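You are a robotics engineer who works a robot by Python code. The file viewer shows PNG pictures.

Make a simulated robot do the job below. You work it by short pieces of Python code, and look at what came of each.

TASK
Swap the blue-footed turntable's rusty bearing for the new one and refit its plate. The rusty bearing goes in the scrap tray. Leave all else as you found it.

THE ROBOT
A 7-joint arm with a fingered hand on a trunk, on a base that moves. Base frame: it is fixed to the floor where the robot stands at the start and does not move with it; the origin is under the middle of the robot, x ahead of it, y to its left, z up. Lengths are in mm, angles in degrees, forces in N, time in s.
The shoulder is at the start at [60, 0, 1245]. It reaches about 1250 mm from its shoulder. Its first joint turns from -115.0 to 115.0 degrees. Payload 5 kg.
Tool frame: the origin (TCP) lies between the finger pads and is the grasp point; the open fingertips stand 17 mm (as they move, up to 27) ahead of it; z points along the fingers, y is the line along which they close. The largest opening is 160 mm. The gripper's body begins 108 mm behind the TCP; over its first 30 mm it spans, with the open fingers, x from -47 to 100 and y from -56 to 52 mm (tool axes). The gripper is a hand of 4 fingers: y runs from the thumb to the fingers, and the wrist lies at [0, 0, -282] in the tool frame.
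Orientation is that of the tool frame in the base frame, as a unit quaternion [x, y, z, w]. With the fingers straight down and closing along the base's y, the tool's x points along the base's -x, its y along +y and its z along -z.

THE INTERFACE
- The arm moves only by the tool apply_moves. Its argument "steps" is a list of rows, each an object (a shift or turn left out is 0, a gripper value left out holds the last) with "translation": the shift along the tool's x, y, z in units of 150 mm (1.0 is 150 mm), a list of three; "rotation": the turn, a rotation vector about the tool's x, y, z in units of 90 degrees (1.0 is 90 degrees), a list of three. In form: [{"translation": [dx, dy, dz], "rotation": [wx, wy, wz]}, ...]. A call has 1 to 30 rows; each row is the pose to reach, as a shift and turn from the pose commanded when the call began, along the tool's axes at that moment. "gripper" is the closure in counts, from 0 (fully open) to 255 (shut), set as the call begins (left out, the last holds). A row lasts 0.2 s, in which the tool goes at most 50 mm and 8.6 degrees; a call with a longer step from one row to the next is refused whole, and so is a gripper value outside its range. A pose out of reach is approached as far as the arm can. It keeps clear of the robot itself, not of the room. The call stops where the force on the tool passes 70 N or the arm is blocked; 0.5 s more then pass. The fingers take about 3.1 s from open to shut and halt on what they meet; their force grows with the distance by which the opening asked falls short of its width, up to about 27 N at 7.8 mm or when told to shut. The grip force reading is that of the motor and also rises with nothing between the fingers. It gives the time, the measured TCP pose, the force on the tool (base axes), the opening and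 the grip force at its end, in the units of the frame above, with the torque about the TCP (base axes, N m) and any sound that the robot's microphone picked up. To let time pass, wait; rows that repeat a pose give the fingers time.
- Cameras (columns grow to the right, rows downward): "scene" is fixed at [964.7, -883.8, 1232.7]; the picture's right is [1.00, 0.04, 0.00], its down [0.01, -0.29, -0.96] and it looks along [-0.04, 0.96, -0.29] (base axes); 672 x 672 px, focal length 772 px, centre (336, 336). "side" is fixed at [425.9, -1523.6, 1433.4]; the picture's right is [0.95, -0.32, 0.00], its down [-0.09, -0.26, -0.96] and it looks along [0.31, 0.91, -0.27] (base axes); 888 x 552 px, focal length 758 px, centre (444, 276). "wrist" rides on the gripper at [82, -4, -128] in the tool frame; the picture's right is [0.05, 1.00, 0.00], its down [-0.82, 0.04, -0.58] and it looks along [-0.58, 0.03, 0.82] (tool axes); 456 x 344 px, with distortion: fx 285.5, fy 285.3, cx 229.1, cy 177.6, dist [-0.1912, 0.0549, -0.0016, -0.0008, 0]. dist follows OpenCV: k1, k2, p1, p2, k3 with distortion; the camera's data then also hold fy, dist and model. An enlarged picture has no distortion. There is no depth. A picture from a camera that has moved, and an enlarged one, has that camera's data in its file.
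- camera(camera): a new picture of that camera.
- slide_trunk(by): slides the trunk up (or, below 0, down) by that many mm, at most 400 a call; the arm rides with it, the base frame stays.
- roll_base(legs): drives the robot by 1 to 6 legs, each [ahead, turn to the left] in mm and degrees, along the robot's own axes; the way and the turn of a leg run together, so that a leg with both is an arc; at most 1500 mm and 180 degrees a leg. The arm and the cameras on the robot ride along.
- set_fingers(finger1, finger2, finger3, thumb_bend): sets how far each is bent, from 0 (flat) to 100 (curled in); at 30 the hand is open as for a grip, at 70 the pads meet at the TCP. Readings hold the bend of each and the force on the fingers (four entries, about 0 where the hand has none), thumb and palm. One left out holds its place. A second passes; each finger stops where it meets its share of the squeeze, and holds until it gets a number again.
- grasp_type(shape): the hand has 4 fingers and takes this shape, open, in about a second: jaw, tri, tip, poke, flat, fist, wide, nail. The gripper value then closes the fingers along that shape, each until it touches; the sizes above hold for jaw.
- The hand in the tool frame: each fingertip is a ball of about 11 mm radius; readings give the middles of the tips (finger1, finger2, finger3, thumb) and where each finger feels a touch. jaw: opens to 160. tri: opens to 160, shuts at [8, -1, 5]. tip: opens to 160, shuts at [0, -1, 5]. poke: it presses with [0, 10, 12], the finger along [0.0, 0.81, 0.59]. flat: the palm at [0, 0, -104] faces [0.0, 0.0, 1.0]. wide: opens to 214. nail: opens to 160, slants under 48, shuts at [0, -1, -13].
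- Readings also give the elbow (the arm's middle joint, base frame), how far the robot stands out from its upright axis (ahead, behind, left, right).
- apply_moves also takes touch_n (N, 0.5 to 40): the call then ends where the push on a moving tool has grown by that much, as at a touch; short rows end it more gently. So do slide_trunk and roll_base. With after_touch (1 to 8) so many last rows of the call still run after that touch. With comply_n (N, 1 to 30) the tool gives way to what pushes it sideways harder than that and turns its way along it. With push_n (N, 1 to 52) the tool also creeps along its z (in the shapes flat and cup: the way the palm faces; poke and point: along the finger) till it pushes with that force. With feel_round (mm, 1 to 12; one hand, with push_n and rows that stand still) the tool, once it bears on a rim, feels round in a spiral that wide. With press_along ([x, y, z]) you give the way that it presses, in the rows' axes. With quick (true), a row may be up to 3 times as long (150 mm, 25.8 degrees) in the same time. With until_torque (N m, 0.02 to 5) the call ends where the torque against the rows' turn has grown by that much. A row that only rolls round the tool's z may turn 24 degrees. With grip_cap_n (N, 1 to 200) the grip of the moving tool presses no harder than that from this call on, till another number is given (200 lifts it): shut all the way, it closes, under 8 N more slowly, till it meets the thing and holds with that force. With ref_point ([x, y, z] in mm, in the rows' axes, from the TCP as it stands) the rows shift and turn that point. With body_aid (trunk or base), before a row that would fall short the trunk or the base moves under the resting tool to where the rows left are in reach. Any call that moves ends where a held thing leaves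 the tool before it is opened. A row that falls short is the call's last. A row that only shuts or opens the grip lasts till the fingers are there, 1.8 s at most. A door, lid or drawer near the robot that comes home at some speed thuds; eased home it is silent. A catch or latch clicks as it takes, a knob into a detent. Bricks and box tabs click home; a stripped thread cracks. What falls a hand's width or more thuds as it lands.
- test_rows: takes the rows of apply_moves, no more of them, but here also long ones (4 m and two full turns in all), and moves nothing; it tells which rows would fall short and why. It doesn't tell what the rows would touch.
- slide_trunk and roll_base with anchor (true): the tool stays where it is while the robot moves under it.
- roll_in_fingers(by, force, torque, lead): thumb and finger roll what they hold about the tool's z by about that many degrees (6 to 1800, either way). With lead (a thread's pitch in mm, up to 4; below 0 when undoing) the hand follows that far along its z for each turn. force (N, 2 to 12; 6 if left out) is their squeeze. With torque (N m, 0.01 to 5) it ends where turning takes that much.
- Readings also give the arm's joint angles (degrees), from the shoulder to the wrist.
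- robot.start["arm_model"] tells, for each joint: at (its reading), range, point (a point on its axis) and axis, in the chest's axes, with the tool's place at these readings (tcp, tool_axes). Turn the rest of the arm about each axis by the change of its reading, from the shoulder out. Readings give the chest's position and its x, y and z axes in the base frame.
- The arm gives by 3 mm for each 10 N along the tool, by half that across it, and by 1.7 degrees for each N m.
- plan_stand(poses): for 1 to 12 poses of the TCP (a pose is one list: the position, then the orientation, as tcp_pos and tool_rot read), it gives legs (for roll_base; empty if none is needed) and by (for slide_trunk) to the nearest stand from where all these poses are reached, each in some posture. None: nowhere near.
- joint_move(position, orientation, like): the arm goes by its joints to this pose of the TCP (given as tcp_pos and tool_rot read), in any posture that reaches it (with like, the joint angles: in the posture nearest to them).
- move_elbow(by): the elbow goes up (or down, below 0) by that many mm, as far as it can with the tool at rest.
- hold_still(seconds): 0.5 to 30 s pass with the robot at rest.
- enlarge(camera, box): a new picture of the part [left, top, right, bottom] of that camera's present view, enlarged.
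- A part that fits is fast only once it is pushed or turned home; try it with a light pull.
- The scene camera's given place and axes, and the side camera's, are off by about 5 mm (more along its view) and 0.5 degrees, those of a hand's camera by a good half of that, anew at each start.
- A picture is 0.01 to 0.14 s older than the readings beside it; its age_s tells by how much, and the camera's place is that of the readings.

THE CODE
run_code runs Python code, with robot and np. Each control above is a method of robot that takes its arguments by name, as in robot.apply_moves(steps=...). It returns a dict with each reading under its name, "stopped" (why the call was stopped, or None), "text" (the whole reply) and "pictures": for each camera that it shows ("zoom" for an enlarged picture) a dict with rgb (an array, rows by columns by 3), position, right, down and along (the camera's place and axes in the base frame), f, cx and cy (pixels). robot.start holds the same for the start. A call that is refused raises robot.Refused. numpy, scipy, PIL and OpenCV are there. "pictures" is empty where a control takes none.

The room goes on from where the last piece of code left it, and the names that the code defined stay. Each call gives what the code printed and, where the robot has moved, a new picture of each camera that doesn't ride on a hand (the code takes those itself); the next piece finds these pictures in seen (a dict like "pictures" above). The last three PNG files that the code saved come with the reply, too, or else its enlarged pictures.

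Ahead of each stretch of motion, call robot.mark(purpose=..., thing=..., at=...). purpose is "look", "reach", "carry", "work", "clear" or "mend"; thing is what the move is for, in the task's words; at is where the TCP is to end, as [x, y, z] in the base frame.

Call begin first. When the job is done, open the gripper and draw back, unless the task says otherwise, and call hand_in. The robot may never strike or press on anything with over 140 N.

Request:
begin()

```text
The code runs in /workdir/runs/start0.
time: 0.0
tcp_pos: [637.7, 30.2, 1148.1]
tool_rot: [0.0, 1.0, 0.0, 0.0]
wrist_force: [0.2, -0.3, 0.0]
wrist_torque: [-0.01, 0.0, 0.01]
grip_width: 160.0
grasp_force: 0.0
shape: jaw
bend: [30.0, 30.0, 30.0, 30.0]
finger forces: [0.0, 0.1, 0.0, 0.1, 0.1, 0.0]
fingertips: [[30.8, 90.3, 7.1], [-0.2, 89.9, 7.8], [-29.9, 90.8, 7.1], [0.7, -92.8, 3.7]]
joint angles: [20.5, 21.2, 28.4, 112.3, -13.0, 49.6, -75.3]
elbow: [268.4, -54.7, 1694.4]
trunk travel left (down, up): [-600.0, 390.0]
robot x, y, heading: [-2.0, -2.1, 0.1]
stands out: [700.0, 310.0, 350.0, 350.0]
chest position: [-0.6, 0.7, 1245.5]
chest axes: [[1.0, 0.0, -0.0001], [0.0, 1.0, -0.0001], [0.0001, 0.0001, 1.0]]
at 0 s; pictures: scene, side
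```

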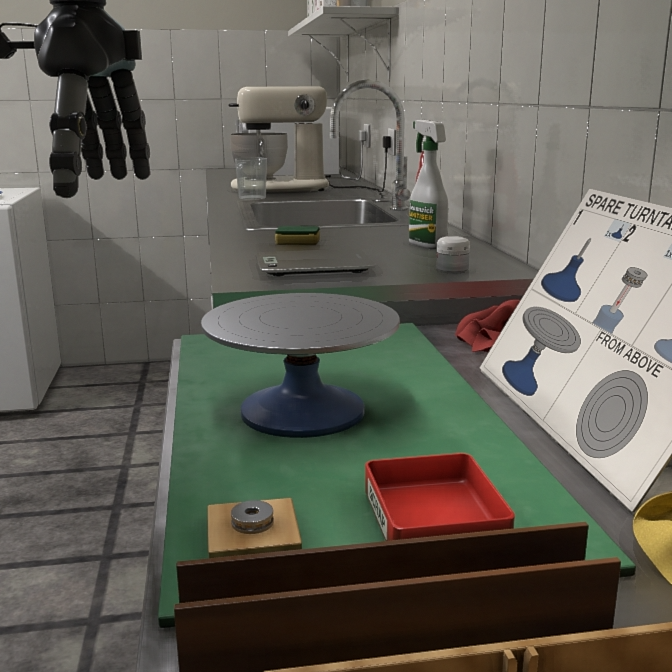

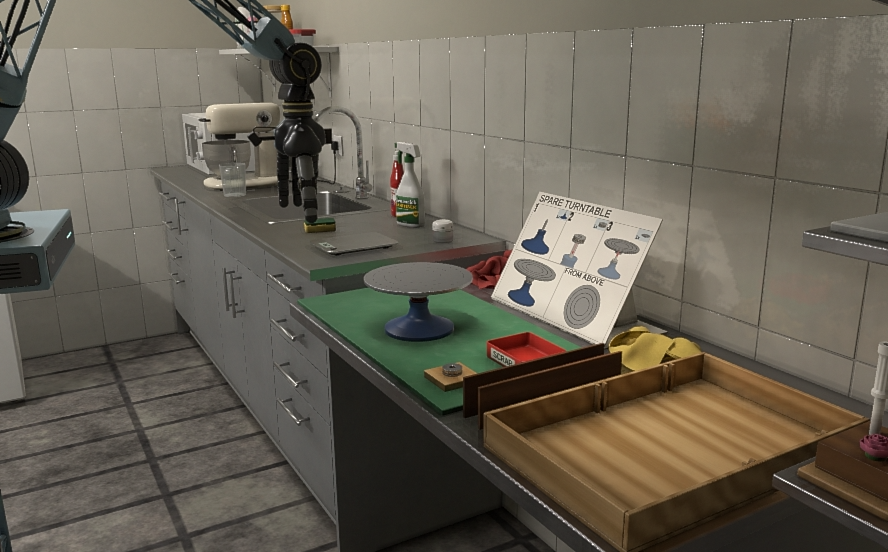

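```python
from PIL import Image
import json
print(robot.start.keys())
print(robot.start['arm_model'])
def save(p,name):
    Image.fromarray(p['rgb']).save(name)
def cam(p):
    return {k:v for k,v in p.items() if k!='rgb'}
for k,p in robot.start['pictures'].items(): print(k,cam(p))
z1=robot.enlarge(camera='side',box=[480,180,680,350])['pictures']['zoom']; save(z1,'z1.png'); print(cam(z1), z1['rgb'].shape)
z2=robot.enlarge(camera='scene',box=[190,250,410,470])['pictures']['zoom']; save(z2,'z2.png'); print(cam(z2), z2['rgb'].shape)
z3=robot.enlarge(camera='scene',box=[195,470,310,585])['pictures']['zoom']; save(z3,'z3.png'); print(cam(z3))
```

```text
dict_keys(['stopped', 'text', 'time', 'tcp_pos', 'tool_rot', 'wrist_force', 'wrist_torque', 'grip_width', 'grasp_force', 'shape', 'bend', 'finger forces', 'fingertips', 'joint angles', 'elbow', 'trunk travel left (down, up)', 'robot x, y, heading', 'stands out', 'chest position', 'chest axes', 'pictures', 'arm_model'])
{'at': [20.51, 21.19, 28.35, 112.32, -12.98, 49.58, -75.31], 'range': [[-112.0, 112.0], [-18.0, 155.0], [-147.0, 147.0], [2.0, 147.0], [-164.0, 164.0], [-115.0, 115.0], [-172.0, 172.0]], 'point': [[59.9, -0.1, -99.9], [59.9, -0.1, 0.1], [110.6, -19.0, 139.7], [269.3, -56.5, 451.8], [406.7, -30.5, 388.2], [637.4, 30.2, 185.1], [637.4, 30.3, 115.1]], 'axis': [[0.0001, 0.0001, -1.0], [0.3504, 0.9366, 0.0001], [0.3385, -0.1267, 0.9324], [-0.1064, 0.9794, 0.1717], [0.7363, 0.1936, -0.6484], [-0.2537, 0.9673, 0.0007], [-0.0001, 0.0007, -1.0]], 'slides': [False, False, False, False, False, False, False], 'tcp': [637.4, 30.4, -96.7], 'tool_axes': [[-1.0, -0.0002, 0.0001], [-0.0002, 1.0, 0.0007], [-0.0001, 0.0007, -1.0]]}
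scene {'position': array([ 964.7, -883.8, 1232.7]), 'right': array([0.9993, 0.0373, 0.    ]), 'down': array([ 0.0109, -0.2924, -0.9562]), 'along': array([-0.0357,  0.9556, -0.2926]), 'f': 772.0, 'cx': 336.0, 'cy': 336.0, 'age_s': 0.124}
wrist {'position': array([ 556.8,   26.2, 1275.1]), 'right': array([-0.0511,  0.9987,  0.0019]), 'down': array([0.816 , 0.0406, 0.5766]), 'along': array([ 0.5758,  0.0311, -0.817 ]), 'f': 285.5, 'cx': 229.1, 'cy': 177.6, 'fy': 285.3, 'dist': array([-0.1912,  0.0549, -0.0016, -0.0008,  0.    ]), 'model': 'radial', 'age_s': 0.106}
side {'position': array([  425.9, -1523.6,  1433.4]), 'right': array([ 0.9482, -0.3178,  0.    ]), 'down': array([-0.0867, -0.2588, -0.962 ]), 'along': array([ 0.3057,  0.9122, -0.273 ]), 'f': 758.3, 'cx': 444.0, 'cy': 276.0, 'age_s': 0.108}
{'position': array([  425.9, -1523.6,  1433.4]), 'right': array([ 0.9482, -0.3178,  0.    ]), 'down': array([-0.0867, -0.2588, -0.962 ]), 'along': array([ 0.3057,  0.9122, -0.273 ]), 'f': 2462.3, 'cx': 2.4, 'cy': 311.7, 'age_s': 0.108} (552, 888, 3)
{'position': array([ 964.7, -883.8, 1232.7]), 'right': array([0.9993, 0.0373, 0.    ]), 'down': array([ 0.0109, -0.2924, -0.9562]), 'along': array([-0.0357,  0.9556, -0.2926]), 'f': 2358.0, 'cx': 446.0, 'cy': 262.7, 'age_s': 0.124} (672, 672, 3)
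{'position': array([ 964.7, -883.8, 1232.7]), 'right': array([0.9993, 0.0373, 0.    ]), 'down': array([ 0.0109, -0.2924, -0.9562]), 'along': array([-0.0357,  0.9556, -0.2926]), 'f': 4511.0, 'cx': 823.9, 'cy': -783.0, 'age_s': 0.124}
at 0 s; pictures: z1.png, z2.png, z3.png
```

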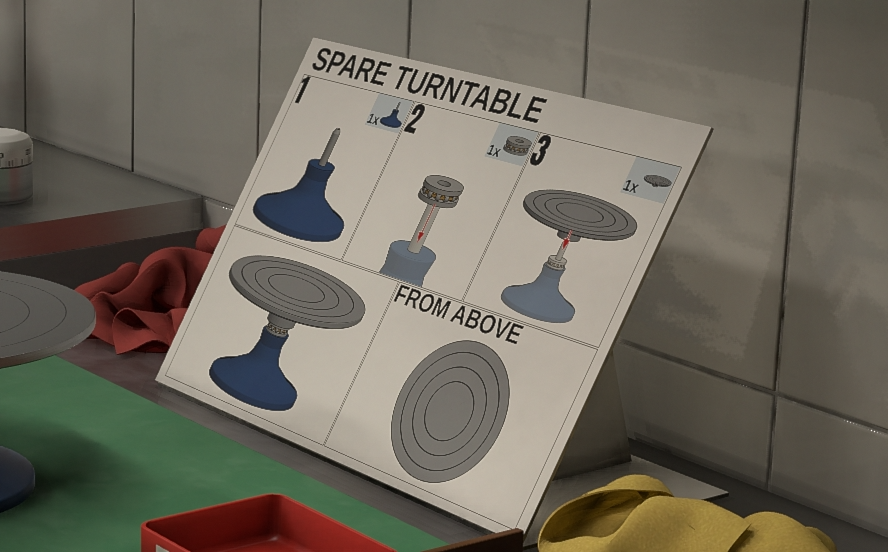

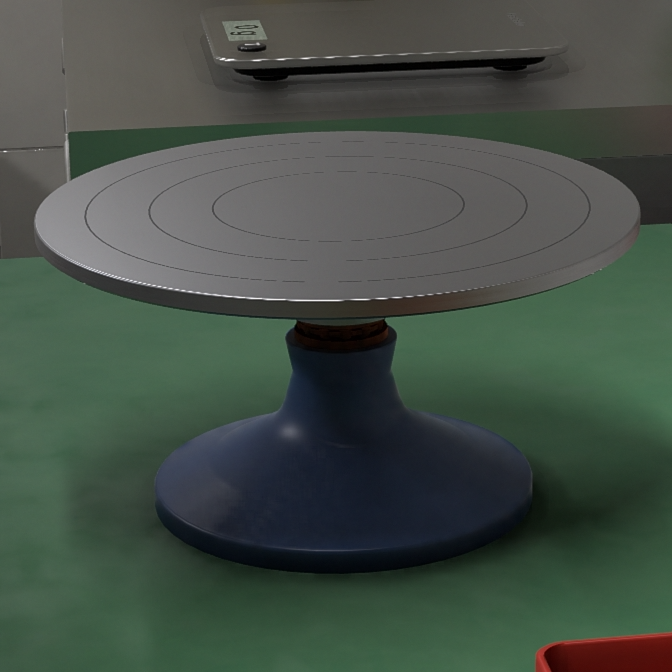

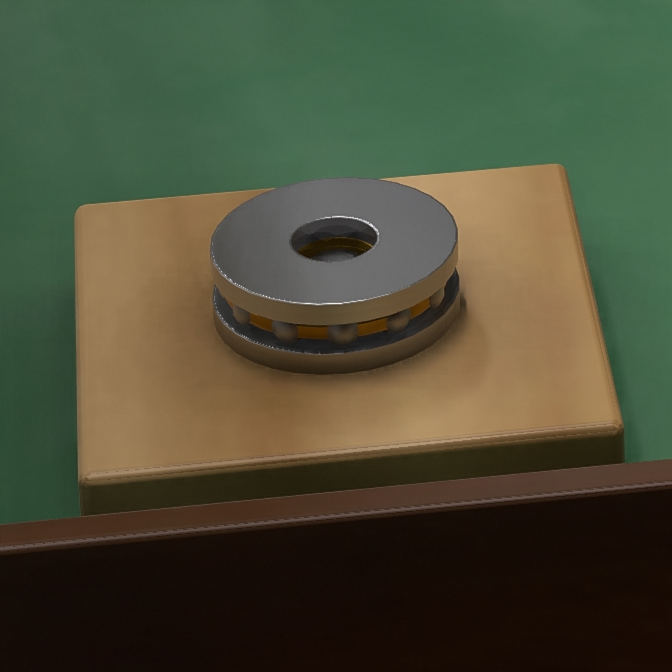

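```python
z4=robot.enlarge(camera='side',box=[350,250,500,345])['pictures']['zoom']; save(z4,'z4.png'); print(cam(z4))
z5=robot.enlarge(camera='side',box=[410,310,640,440])['pictures']['zoom']; save(z5,'z5.png'); print(cam(z5))
w0=robot.camera(camera='wrist')['pictures']['wrist']; Image.fromarray(w0['rgb']).resize((912,688),Image.LANCZOS).save('w0.png'); print(cam(w0))
```

```text
{'position': array([  425.9, -1523.6,  1433.4]), 'right': array([ 0.9482, -0.3178,  0.    ]), 'down': array([-0.0867, -0.2588, -0.962 ]), 'along': array([ 0.3057,  0.9122, -0.273 ]), 'f': 4406.1, 'cx': 554.4, 'cy': 151.1, 'age_s': 0.108}
{'position': array([  425.9, -1523.6,  1433.4]), 'right': array([ 0.9482, -0.3178,  0.    ]), 'down': array([-0.0867, -0.2588, -0.962 ]), 'along': array([ 0.3057,  0.9122, -0.273 ]), 'f': 2927.7, 'cx': 131.3, 'cy': -106.2, 'age_s': 0.108}
{'position': array([ 556.8,   26.2, 1275.1]), 'right': array([-0.0511,  0.9987,  0.0019]), 'down': array([0.816 , 0.0406, 0.5766]), 'along': array([ 0.5758,  0.0311, -0.817 ]), 'f': 285.5, 'cx': 229.1, 'cy': 177.6, 'fy': 285.3, 'dist': array([-0.1912,  0.0549, -0.0016, -0.0008,  0.    ]), 'model': 'radial', 'age_s': 0.106}
at 0 s; pictures: z4.png, z5.png, w0.png
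```

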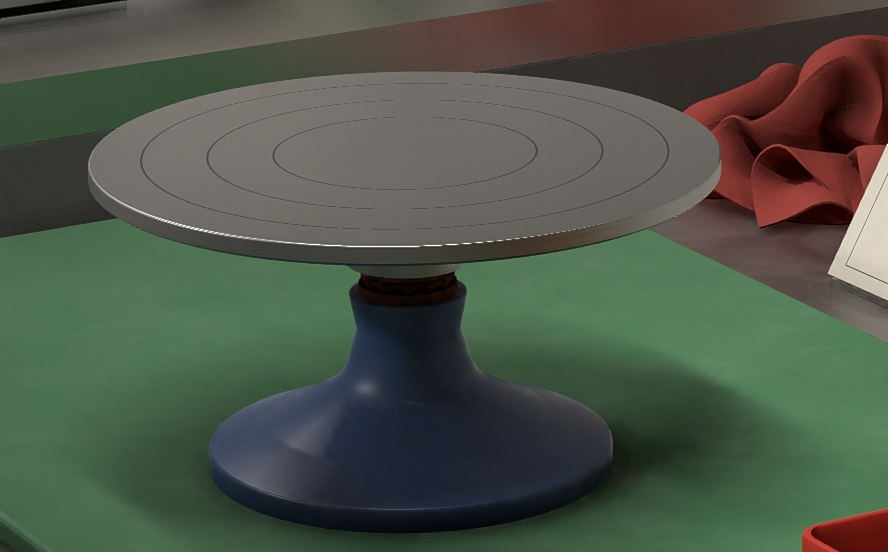

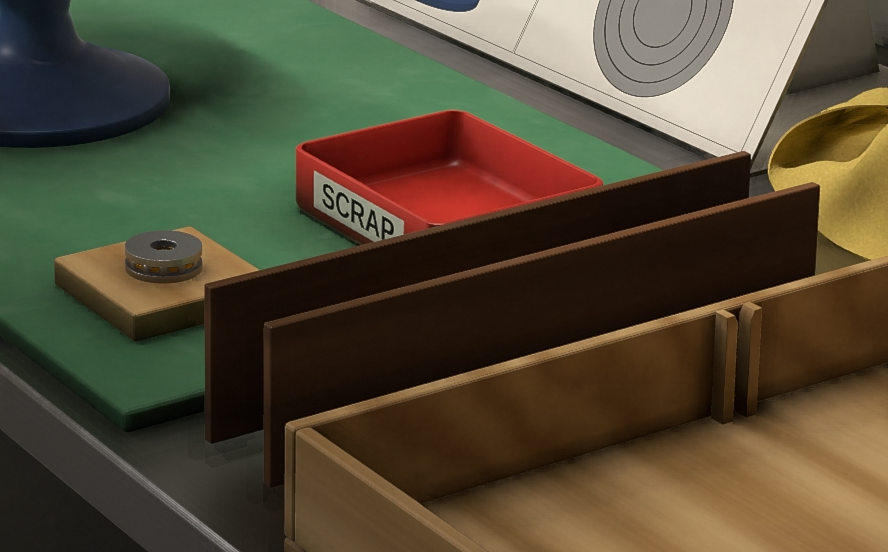

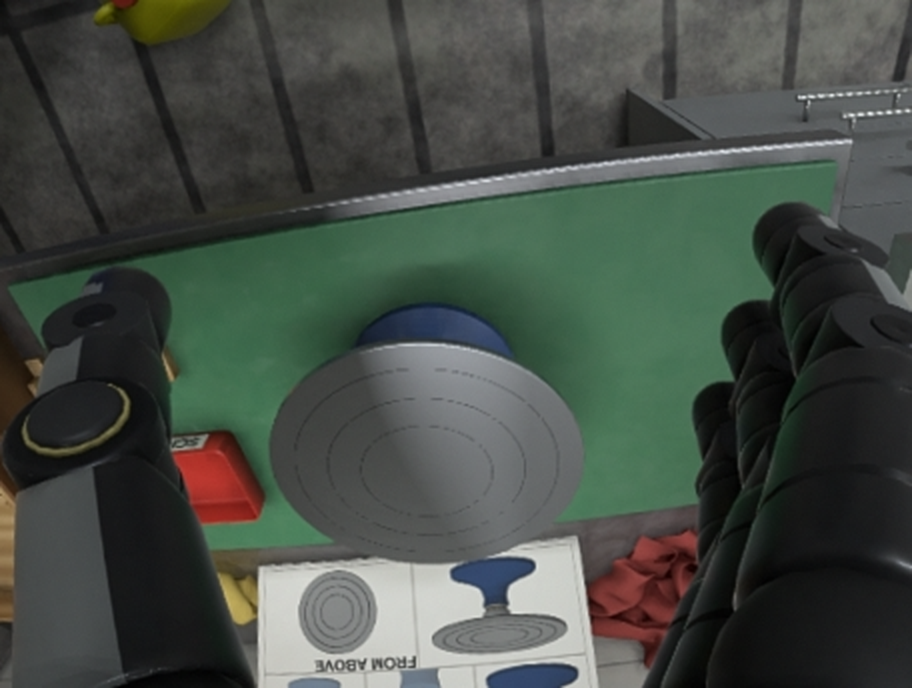

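```python
import cv2
from scipy.optimize import least_squares
from scipy.spatial.transform import Rotation as Rot
def ray(p,u,v):
    if 'dist' in p and p.get('dist') is not None and np.any(p['dist']):
        K=np.array([[p['f'],0,p['cx']],[0,p.get('fy',p['f']),p['cy']],[0,0,1]])
        xy=cv2.undistortPointsIter(np.array([[[u,v]]],float),K,np.array(p['dist'],float),None,None,(3,100,1e-9))[0,0]
        x,y=xy
    else:
        x=(u-p['cx'])/p['f']; y=(v-p['cy'])/p.get('fy',p['f'])
    d=np.array(p['along'])+x*np.array(p['right'])+y*np.array(p['down'])
    return np.array(p['position'],float), d/np.linalg.norm(d)
def proj(p,X):
    X=np.atleast_2d(X)-np.array(p['position'])
    z=X@np.array(p['along']); x=X@np.array(p['right'])/z; y=X@np.array(p['down'])/z
    if 'dist' in p and p.get('dist') is not None and np.any(p['dist']):
        k1,k2,p1,p2,k3=p['dist']; r2=x*x+y*y
        g=1+k1*r2+k2*r2*r2+k3*r2**3
        x,y=x*g+2*p1*x*y+p2*(r2+2*x*x), y*g+p1*(r2+2*y*y)+2*p2*x*y
    return np.stack([p['cx']+p['f']*x,p['cy']+p.get('fy',p['f'])*y],1)
def onz(p,u,v,z):
    o,d=ray(p,u,v); return o+d*(z-o[2])/d[2]
def tri(obs):
    A=np.zeros((3,3));b=np.zeros(3);R=[]
    for p,u,v in obs:
        o,d=ray(p,u,v);M=np.eye(3)-np.outer(d,d);A+=M;b+=M@o;R.append((o,M))
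    X=np.linalg.solve(A,b)
    return X,[round(float(np.linalg.norm(M@(X-o))),1) for o,M in R]
np.set_printoptions(precision=1,suppress=True,linewidth=160)
# plate centre
print(tri([(z2,339,204),(z4,405,152)]))
print(tri([(z2,339,204),(z4,405,152),(w0,213,236)]))
print(tri([(z2,339,204),(w0,213,236)]))
print(tri([(z4,405,152),(w0,213,236)]))
# new bearing top centre
print(tri([(z3,334,239),(z5,163,245)]))
# block corners
print(tri([(z3,78,208),(z5,56,259)]), tri([(z3,82,478),(z5,134,317)]))
S0=robot.start['pictures']['scene']; D0=robot.start['pictures']['side']
# mat corners
print('mat',tri([(S0,160,618),(z5,127,416)]), tri([(S0,181,336),(D0,298,300)]),tri([(S0,181,336),(D0,298,300),(w0,418,80)]), tri([(S0,160,618),(z5,127,416),(w0,4.5,143)]))
print('tray',tri([(S0,367,461),(z5,298,147)]),tri([(S0,469,454),(z5,457,111)]))
print('boards',tri([(S0,177,563),(z5,208,286)]),tri([(S0,586,523),(z5,747,152)]),tri([(S0,175,605),(z5,266,324)]),tri([(S0,619,559),(z5,816,184)]))
```

```text
(array([887.1,  32.6, 974.6]), [1.8, 1.8])
(array([884.1,  20.2, 976.1]), [5.4, 0.7, 5.1])
(array([884.6,  20. , 975.9]), [5.2, 5.2])
(array([881.4,  18.7, 975.1]), [2.3, 2.3])
(array([ 865.1, -262. ,  875.1]), [0.0, 0.0])
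(array([ 818.8, -233.2,  862.8]), [0.4, 0.4]) (array([ 834.2, -308.9,  861.4]), [0.3, 0.3])
mat (array([ 808.1, -376.7,  845.2]), [0.2, 0.2]) (array([658.6, 342.8, 850.4]), [3.6, 3.6]) (array([655.9, 338.9, 850.3]), [6.0, 3.3, 6.2]) (array([ 805.2, -383.7,  848.4]), [4.9, 0.7, 5.5])
tray (array([ 969.7, -176.9,  884.1]), [0.9, 0.9]) (array([1075.6, -147.1,  880.5]), [0.2, 0.2])
boards (array([ 834.1, -411.6,  918.8]), [0.4, 0.4]) (array([1137.5, -348.4,  921. ]), [1.2, 1.2]) (array([ 843.6, -458. ,  918.8]), [0.9, 0.9]) (array([1147.8, -395.6,  920.4]), [1.5, 1.5])
at 0 s; pictures: none, as the robot has not moved
```

```python
h1=robot.enlarge(camera='scene',box=[0,0,210,210])['pictures']['zoom']; save(h1,'h1.png'); print(cam(h1))
h2=robot.enlarge(camera='side',box=[170,70,420,230])['pictures']['zoom']; save(h2,'h2.png'); print(cam(h2))
h3=robot.enlarge(camera='scene',box=[245,310,357,422])['pictures']['zoom']; 
im=(np.clip((h3['rgb']/255.)**0.55,0,1)*255).astype(np.uint8); Image.fromarray(im).save('h3.png'); print(cam(h3))
print(robot.start['text'])
```

```text
{'position': array([ 964.7, -883.8, 1232.7]), 'right': array([1., 0., 0.]), 'down': array([ 0. , -0.3, -1. ]), 'along': array([-0. ,  1. , -0.3]), 'f': 2470.3, 'cx': 1075.2, 'cy': 1075.2, 'age_s': 0.124}
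{'position': array([  425.9, -1523.6,  1433.4]), 'right': array([ 0.9, -0.3,  0. ]), 'down': array([-0.1, -0.3, -1. ]), 'along': array([ 0.3,  0.9, -0.3]), 'f': 2616.1, 'cx': 958.1, 'cy': 710.7, 'age_s': 0.108}
{'position': array([ 964.7, -883.8, 1232.7]), 'right': array([1., 0., 0.]), 'down': array([ 0. , -0.3, -1. ]), 'along': array([-0. ,  1. , -0.3]), 'f': 4631.8, 'cx': 546.0, 'cy': 156.0, 'age_s': 0.124}
time: 0.0
tcp_pos: [637.7, 30.2, 1148.1]
tool_rot: [0.0, 1.0, 0.0, 0.0]
wrist_force: [0.2, -0.3, 0.0]
wrist_torque: [-0.01, 0.0, 0.01]
grip_width: 160.0
grasp_force: 0.0
shape: jaw
bend: [30.0, 30.0, 30.0, 30.0]
finger forces: [0.0, 0.1, 0.0, 0.1, 0.1, 0.0]
fingertips: [[30.8, 90.3, 7.1], [-0.2, 89.9, 7.8], [-29.9, 90.8, 7.1], [0.7, -92.8, 3.7]]
joint angles: [20.5, 21.2, 28.4, 112.3, -13.0, 49.6, -75.3]
elbow: [268.4, -54.7, 1694.4]
trunk travel left (down, up): [-600.0, 390.0]
robot x, y, heading: [-2.0, -2.1, 0.1]
stands out: [700.0, 310.0, 350.0, 350.0]
chest position: [-0.6, 0.7, 1245.5]
chest axes: [[1.0, 0.0, -0.0001], [0.0, 1.0, -0.0001], [0.0001, 0.0001, 1.0]]
at 0 s; pictures: h1.png, h2.png, h3.png
```

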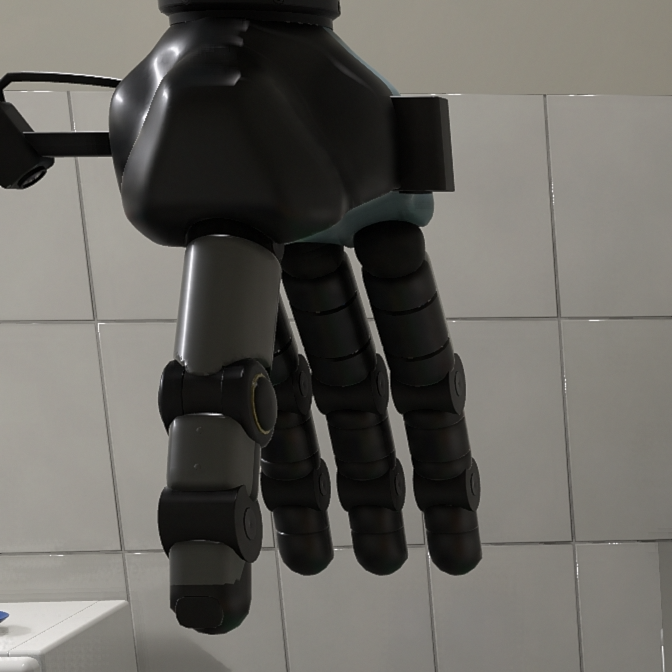

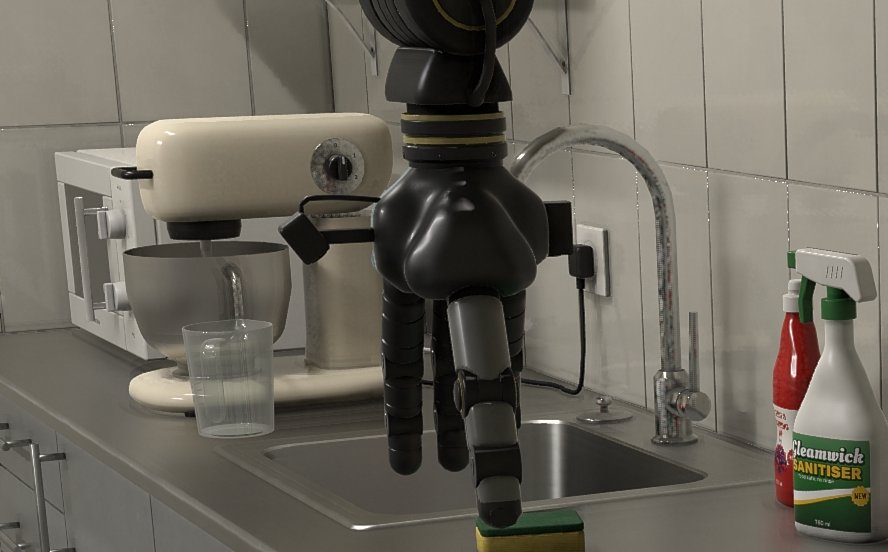

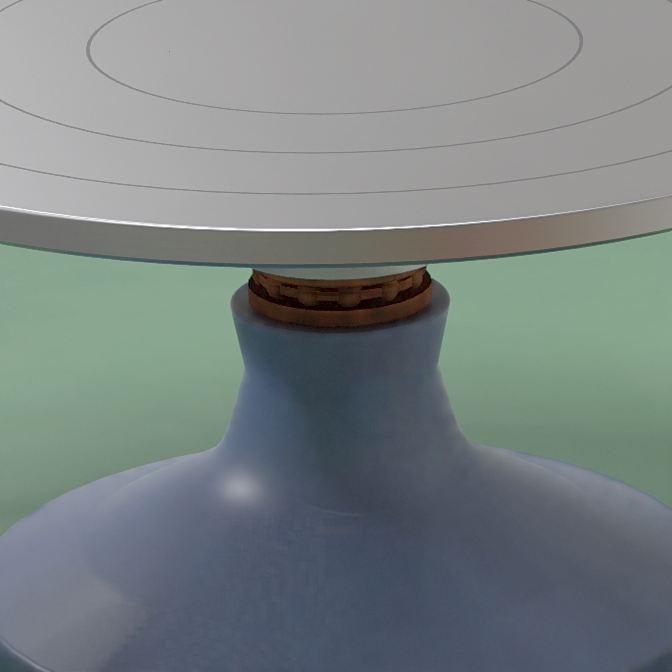

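```python
np.set_printoptions(precision=2,suppress=True,linewidth=160)
wz=robot.enlarge(camera='wrist',box=[120,135,310,290])['pictures']['zoom']; save(wz,'wz.png'); print(cam(wz), wz['rgb'].shape)
R0=Rot.from_quat(robot.start['tool_rot']).as_matrix(); P0=np.array(robot.start['tcp_pos'])
tips=np.array(robot.start['fingertips'])@R0.T+P0
print(tips)
print(proj(h1,tips)); print(proj(h2,tips))
def overlay(p,curves,name,scale=1,gamma=1,pts=None):
    im=(np.clip((p['rgb']/255.)**gamma,0,1)*255).astype(np.uint8)
    im=cv2.resize(im,None,fx=scale,fy=scale,interpolation=cv2.INTER_CUBIC)
    for c in curves:
        uv=(proj(p,c)+0.5)*scale-0.5
        for a in uv: cv2.circle(im,(int(round(a[0]*16)),int(round(a[1]*16))),16,(255,0,0),-1,cv2.LINE_AA,4)
    Image.fromarray(im).save(name)
def circ(c,r,n=60):
    t=np.linspace(0,2*np.pi,n,endpoint=False); return np.stack([c[0]+r*np.cos(t),c[1]+r*np.sin(t),np.full(n,c[2])],1)
def ballout(p,c,r,n=24):
    d=np.array(c)-p['position']; d/=np.linalg.norm(d); a=np.cross(d,[0.1,0.2,1]); a/=np.linalg.norm(a); b=np.cross(d,a)
    t=np.linspace(0,2*np.pi,n,endpoint=False); return c+r*(np.outer(np.cos(t),a)+np.outer(np.sin(t),b))
overlay(h1,[ballout(h1,t,11) for t in tips],'o1.png',gamma=0.6)
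overlay(h2,[ballout(h2,t,11) for t in tips],'o2.png',gamma=0.6)
```

```text
{'position': array([ 556.8,   26.2, 1275.1]), 'right': array([-0.05,  1.  ,  0.  ]), 'down': array([0.82, 0.04, 0.58]), 'along': array([ 0.58,  0.03, -0.82]), 'f': 604.6, 'cx': 260.5, 'cy': 93.0, 'age_s': 0.106} (347, 456, 3)
[[ 606.9  120.5 1141. ]
 [ 637.9  120.1 1140.3]
 [ 667.6  121.  1141. ]
 [ 637.   -62.6 1144.4]]
[[283.94 556.39]
 [359.56 558.51]
 [432.85 556.79]
 [183.43 596.75]]
[[396.65 454.84]
 [446.8  453.25]
 [493.89 449.25]
 [489.98 500.88]]
at 0 s; pictures: wz.png, o1.png, o2.png
```

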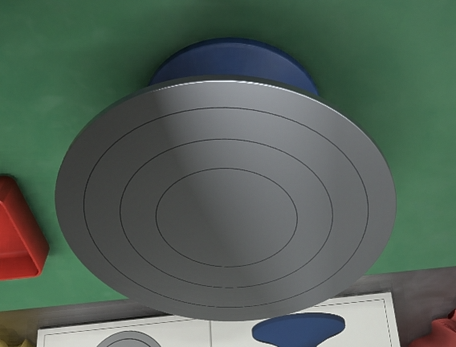

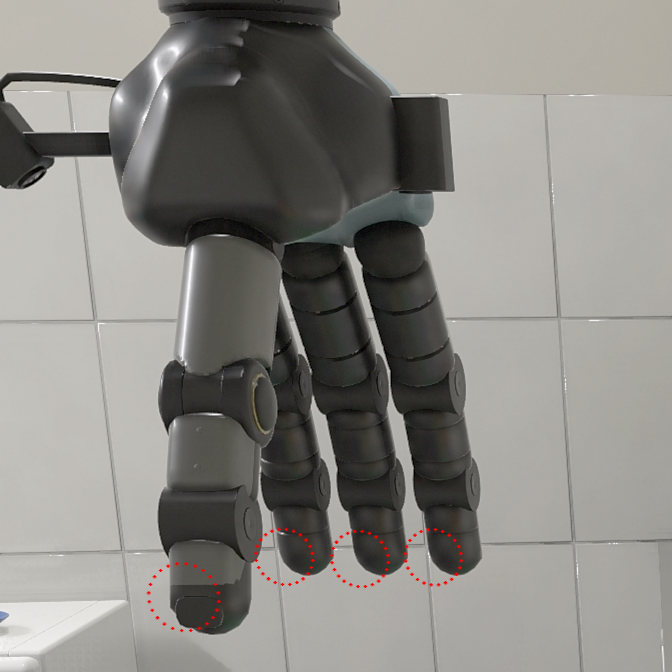

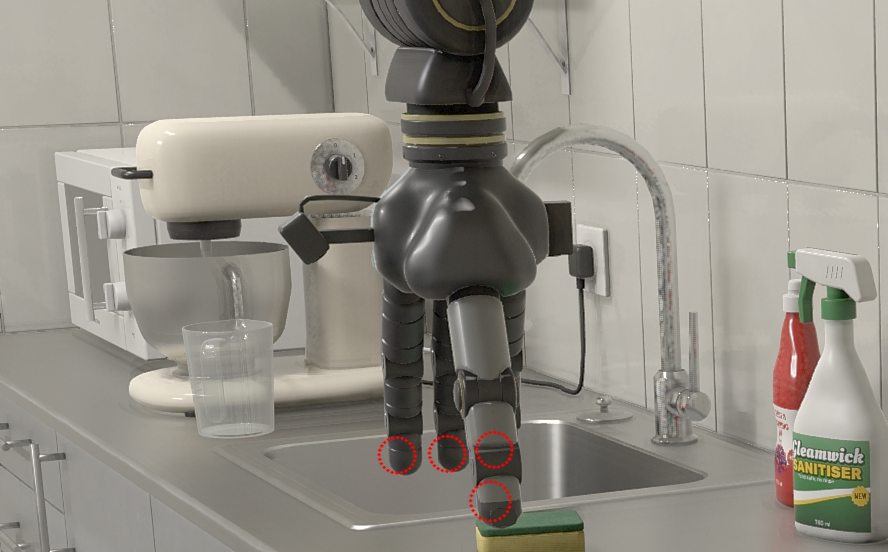

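```python
from scipy.ndimage import map_coordinates, gaussian_filter
def fit_circle_on_plane(p,uv,z):
    X=np.array([onz(p,u,v,z) for u,v in uv])
    A=np.c_[2*X[:,0],2*X[:,1],np.ones(len(X))]; s=np.linalg.lstsq(A,(X[:,:2]**2).sum(1),rcond=None)[0]
    return np.array([s[0],s[1],z]),np.sqrt(s[2]+s[0]**2+s[1]**2)
def snap(p,c,r,mode='dark',w=4,n=90,thr=4,sel=None,ch=None):
    g=p['rgb'].astype(float); g=g.mean(2) if ch is None else g@np.array(ch,float)
    g=gaussian_filter(g,0.7)
    C=circ(c,r,n); uv=proj(p,C); t=np.roll(uv,-1,0)-np.roll(uv,1,0); nr=np.c_[t[:,1],-t[:,0]]; nr/=np.linalg.norm(nr,axis=1)[:,None]
    s=np.arange(-w,w+.01,0.25); out=[]
    for i,(a,b) in enumerate(zip(uv,nr)):
        if sel is not None and not sel(C[i],a): continue
        if not(w<a[0]<g.shape[1]-w-1 and w<a[1]<g.shape[0]-w-1): continue
        f=lambda ss: map_coordinates(g,[a[1]+ss*b[1],a[0]+ss*b[0]],order=1)
        if mode=='dark': sc=(f(s-2)+f(s+2))/2-f(s)
        else: sc=np.abs(f(s+1)-f(s-1))
        k=sc.argmax()
        if sc[k]>thr and 0<k<len(s)-1: out.append(a+s[k]*b)
    return np.array(out)
init={'z2':(z2,[[(213,206),(464,202),(339,171),(339,241)],[(149,211),(527,205),(339,155),(339,261)],[(85,216),(590,208),(339,141),(339,282)]]),
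      'z4':(z4,[[(273,155),(538,150),(405,117),(405,189)],[(207,158),(603,152),(405,100),(405,208)],[(141,161),(669,153),(405,83),(405,229)]]),
      'wz':(wz,[[(156,217),(297,217),(226,168),(226,266)],[(120,213),(333,213),(226,139),(226,288)],[(84,209),(369,208),(226,107),(226,307)]])}
rings={}
for k,(p,L) in init.items():
    for j,uv in enumerate(L):
        c,r=fit_circle_on_plane(p,uv,975)
        for it in range(2):
            pts=snap(p,c,r); c,r=fit_circle_on_plane(p,pts,975)
        rings[k,j]=pts; print(k,j,c,round(r,2),len(pts))
```

```text
z2 0 [886.41  37.37 975.  ] 51.65 84
z2 1 [886.48  37.47 975.  ] 77.37 79
z2 2 [886.8   37.48 975.  ] 103.24 74
z4 0 [884.94  25.5  975.  ] 50.32 83
z4 1 [885.    25.54 975.  ] 75.53 82
z4 2 [885.07  25.5  975.  ] 100.7 85
wz 0 [880.63  18.87 975.  ] 50.25 90
wz 1 [880.66  18.86 975.  ] 75.4 90
wz 2 [880.68  18.86 975.  ] 100.56 89
at 0 s; pictures: none, as the robot has not moved
```

```python
def corr(p,d):
    # d: 3 shift (base), 3 rotvec deg (base)
    q=dict(p); Rm=Rot.from_rotvec(np.radians(d[3:6])).as_matrix()
    q['position']=np.array(p['position'])+d[:3]
    for k in('right','down','along'): q[k]=Rm@np.array(p[k])
    return q
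def wcorr(p,d):
    # d in camera axes
    B=np.array([p['right'],p['down'],p['along']]).T
    return corr(p,np.r_[B@d[:3],B@d[3:6]])
def which(p):
    if np.allclose(p['position'],S0['position'],atol=1): return 0
    if np.allclose(p['position'],D0['position'],atol=1): return 1
    return 2
def C(p,cal=None):
    cal=CAL if cal is None else cal
    i=which(p); return wcorr(p,cal[6*i:6*i+6])
known=[(h1,tips[0],(305,548)),(h1,tips[1],(380,548)),(h1,tips[2],(453,548)),(h1,tips[3],(209,596)),
       (h2,tips[0],(405,457)),(h2,tips[1],(453,454)),(h2,tips[3],(499,503))]
shared=[[(z3,334,239),(z5,163,245)],[(z3,78,208),(z5,56,259)],[(z3,82,478),(z5,134,317)],
 [(S0,160,618),(z5,127,416),(w0,4.5,143)],[(S0,181,336),(D0,298,300),(w0,418,80)],
 [(S0,177,563),(z5,208,286)],[(S0,586,523),(z5,747,152)],[(S0,175,605),(z5,266,324)],[(S0,619,559),(z5,816,184)],
 [(S0,589,189),(z1,314,38)],[(S0,481,370),(z1,156,381),(w0,289,268)],[(S0,636,511),(z1,523,537),(w0,129,283)]]
def res(x):
    cal=x[:18]; c=x[18:21]; r=x[21:24]; out=[]
    for i,s in enumerate([(5,5,8,.5,.5,.5),(5,5,8,.5,.5,.5),(3,3,4,.3,.3,.3)]): out+=list(cal[6*i:6*i+6]/s)
    for (k,j),pts in rings.items():
        p=C(init[k][0],cal); pts=pts[::4]
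        X=np.array([onz(p,u,v,c[2]) for u,v in pts]); out+=list((np.linalg.norm(X[:,:2]-c[:2],axis=1)-r[j])/0.8)
    for p,X,uv in known:
        q=C(p,cal); dist=np.linalg.norm(X-q['position']); out+=list((proj(q,X)[0]-uv)*dist/p['f']/1.2)
    for obs in shared:
        ob=[(C(p,cal),u,v) for p,u,v in obs]; X,_=tri(ob)
        for q,u,v in ob: out+=list((proj(q,X)[0]-(u,v))/(1.5 if q['f']<1000 else 3))
    return np.array(out)
sol=least_squares(res,np.r_[np.zeros(18),881,19,976,50,75,100],loss='soft_l1')
CAL=sol.x[:18]; print(CAL.reshape(3,6), sol.x[18:], sol.cost); print(np.sqrt(np.diag(np.linalg.inv(sol.jac.T@sol.jac)))[18:])
for obs in shared: print(tri([(C(p),u,v) for p,u,v in obs]))
for p,X,uv in known: print(proj(C(p),X)[0]-uv)
```

```text
[[-6.21 -3.68  0.33 -0.49 -0.2   0.25]
 [-1.08 -3.   -5.05 -0.18 -0.13  0.53]
 [ 0.75 -1.14 -0.27  0.06  0.21 -0.05]] [878.23  21.26 975.08  50.05  75.16 100.25] 13.000274915172065
[1.24 2.06 1.07 0.27 0.38 0.5 ]
(array([ 856.53, -268.81,  876.45]), [0.2, 0.2])
(array([ 810.32, -239.98,  864.31]), [0.0, 0.0])
(array([ 825.74, -314.82,  862.83]), [0.3, 0.3])
(array([ 799.47, -382.08,  846.8 ]), [0.4, 0.3, 0.4])
(array([649.04, 338.98, 848.85]), [0.6, 2.0, 1.5])
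(array([ 826.22, -416.59,  920.37]), [0.1, 0.1])
(array([1127.35, -355.57,  921.12]), [0.1, 0.1])
(array([ 835.76, -462.48,  920.23]), [0.2, 0.2])
(array([1138.58, -400.54,  919.62]), [0.0, 0.0])
(array([1271.48,  233.02, 1104.57]), [0.3, 0.3])
(array([1129.62,  209.64,  840.59]), [0.9, 1.3, 0.5])
(array([1221.18, -203.81,  845.03]), [1.6, 2.8, 3.3])
[ 0.   -0.66]
[0.66 1.08]
[ 0.95 -1.02]
[-0.93 -5.76]
[-1.05  0.54]
[0.88 1.45]
[-1.28  0.15]
at 0 s; pictures: none, as the robot has not moved
```

```python
PC=sol.x[18:21].copy()
def prof(p,u,v):
    # silhouette side point -> (radius, z) about vertical axis at PC
    o,d=ray(C(p),u,v); t=((PC[:2]-o[:2])@d[:2])/(d[:2]@d[:2]); X=o+t*d; return round(np.linalg.norm(X[:2]-PC[:2]),1),round(X[2],1)
def front(p,u,v,r,c=None,far=False):
    c=PC if c is None else c
    o,d=ray(C(p),u,v); a=d[:2]@d[:2]; b=2*(o[:2]-c[:2])@d[:2]; cc=((o[:2]-c[:2])**2).sum()-r*r
    t=(-b+(1 if far else -1)*np.sqrt(b*b-4*a*cc))/(2*a); return round((o+t*d)[2],1)
print('plate',prof(z2,34,222),prof(z2,641,212),prof(z4,88,168),prof(z4,722,160))
print('plate front',front(h3,340,229,120),front(h3,340,264,120),front(z4,405,246,120),front(z4,405,264,120))
print('foot',prof(z2,155,490),prof(z2,533,490),prof(z4,209,455),prof(z4,613,445))
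print('neck top',prof(h3,231,301),prof(h3,451,296),prof(z4,349,294),prof(z4,467,291))
print('bearing',prof(h3,248,290),prof(h3,432,288))
for v in (328,310,289,280): print(v,front(h3,340,v,19))
print('foot front',front(z2,345,573,79),front(z2,345,549,79),front(z4,412,533,79))
print('hub',prof(z4,348,266),prof(z4,463,264),prof(h3,254,268),prof(h3,427,266))
NB=tri([(C(z3),334,239),(C(z5),163,245)])[0]
pts=[(210,250),(458,232),(334,178),(334,304)]
print(fit_circle_on_plane(C(z3),pts,NB[2]), fit_circle_on_plane(C(z3),[(290,241),(379,237),(334,216),(334,262)],NB[2]))
print([front(z3,338,v,19,NB) for v in (304,321,353,374)])
h4=robot.enlarge(camera='side',box=[385,280,455,325])['pictures']['zoom']
overlay(C(h4),[],'o1.png',gamma=0.55)
overlay(C(z2),[circ(PC,120),circ(PC-[0,0,7],120),circ([*PC[:2],848],79)],'o2.png',gamma=0.7)
```

```text
plate (np.float64(120.0), np.float64(974.7)) (np.float64(120.8), np.float64(974.2)) (np.float64(120.1), np.float64(973.6)) (np.float64(120.8), np.float64(971.9))
plate front 974.6 968.0 974.7 968.0
foot (np.float64(77.8), np.float64(856.3)) (np.float64(78.6), np.float64(852.3)) (np.float64(78.0), np.float64(855.7)) (np.float64(78.6), np.float64(856.1))
neck top (np.float64(22.4), np.float64(919.7)) (np.float64(23.2), np.float64(919.8)) (np.float64(22.4), np.float64(918.7)) (np.float64(22.9), np.float64(919.0))
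bearing (np.float64(18.8), np.float64(922.0)) (np.float64(19.3), np.float64(921.6))
328 919.9
310 923.8
289 928.3
280 930.2
foot front 850.5 860.6 850.4
hub (np.float64(22.6), np.float64(930.0)) (np.float64(21.5), np.float64(929.9)) (np.float64(17.4), np.float64(926.8)) (np.float64(18.3), np.float64(926.4))
(array([ 856.67, -269.23,  876.45]), np.float64(18.991027204278428)) (array([ 856.68, -269.05,  876.45]), np.float64(6.879550413342382))
[np.float64(876.2), np.float64(873.3), np.float64(867.8), np.float64(864.2)]
at 0 s; pictures: o1.png, o2.png
```

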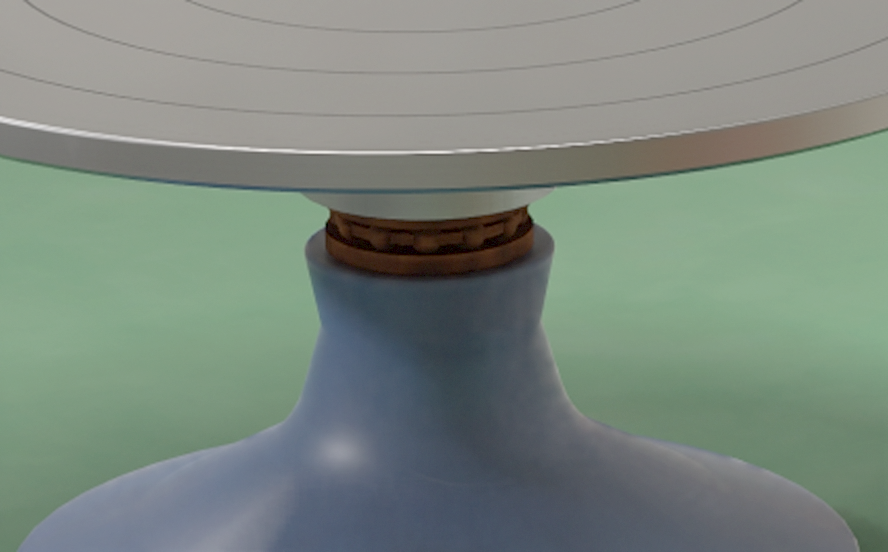

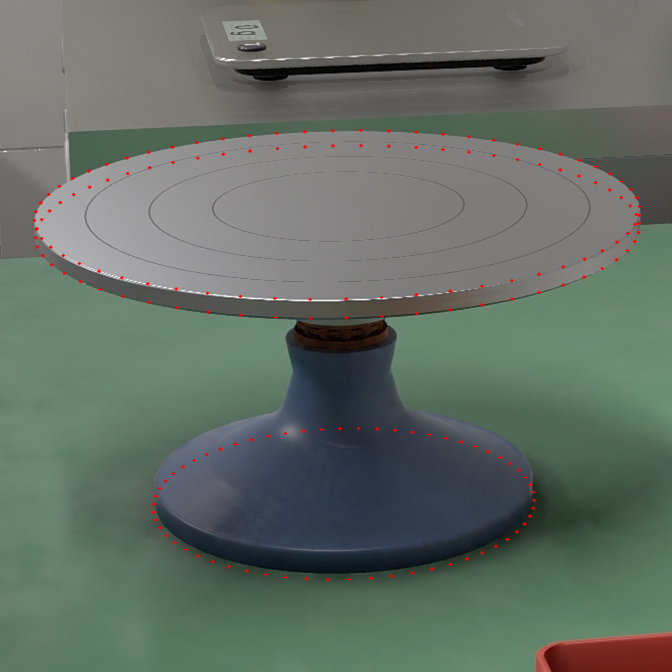

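```python
def ontoolx(p,u,v,x,P,R):
    o,d=ray(C(p),u,v); o=R.T@(o-P); d=R.T@d; return o+d*(x-o[0])/d[0]
h5=robot.enlarge(camera='scene',box=[50,60,190,200])['pictures']['zoom']
overlay(h5,[],'o1.png',gamma=0.45,scale=1.5)
h6=robot.enlarge(camera='side',box=[255,110,345,230])['pictures']['zoom']
overlay(h6,[],'o2.png',gamma=0.45,scale=1.5)
overlay(w0,[],'o3.png',gamma=0.5,scale=2.5)
for nm,uv,x in [('f3 pip',(459,384),-42),('f3 dip',(474,488),-41),('f3 base',(390,250),-30),('f3 tip',(453,548),-30),('th j2',(262,402),-15),('th j3',(252,523),-14),('th base',(233,238),0)]:
    print(nm,ontoolx(h1,*uv,x,P0,R0))
```

```text
f3 pip [-42.    73.43 -56.75]
f3 dip [-41.    86.87 -16.35]
f3 base [ -30.     38.46 -105.64]
f3 tip [-30.    88.98   7.34]
th j2 [-15.   -68.3  -55.71]
th j3 [-14.   -86.18 -17.6 ]
th base [   0.    -38.74 -108.4 ]
at 0 s; pictures: o1.png, o2.png, o3.png
```

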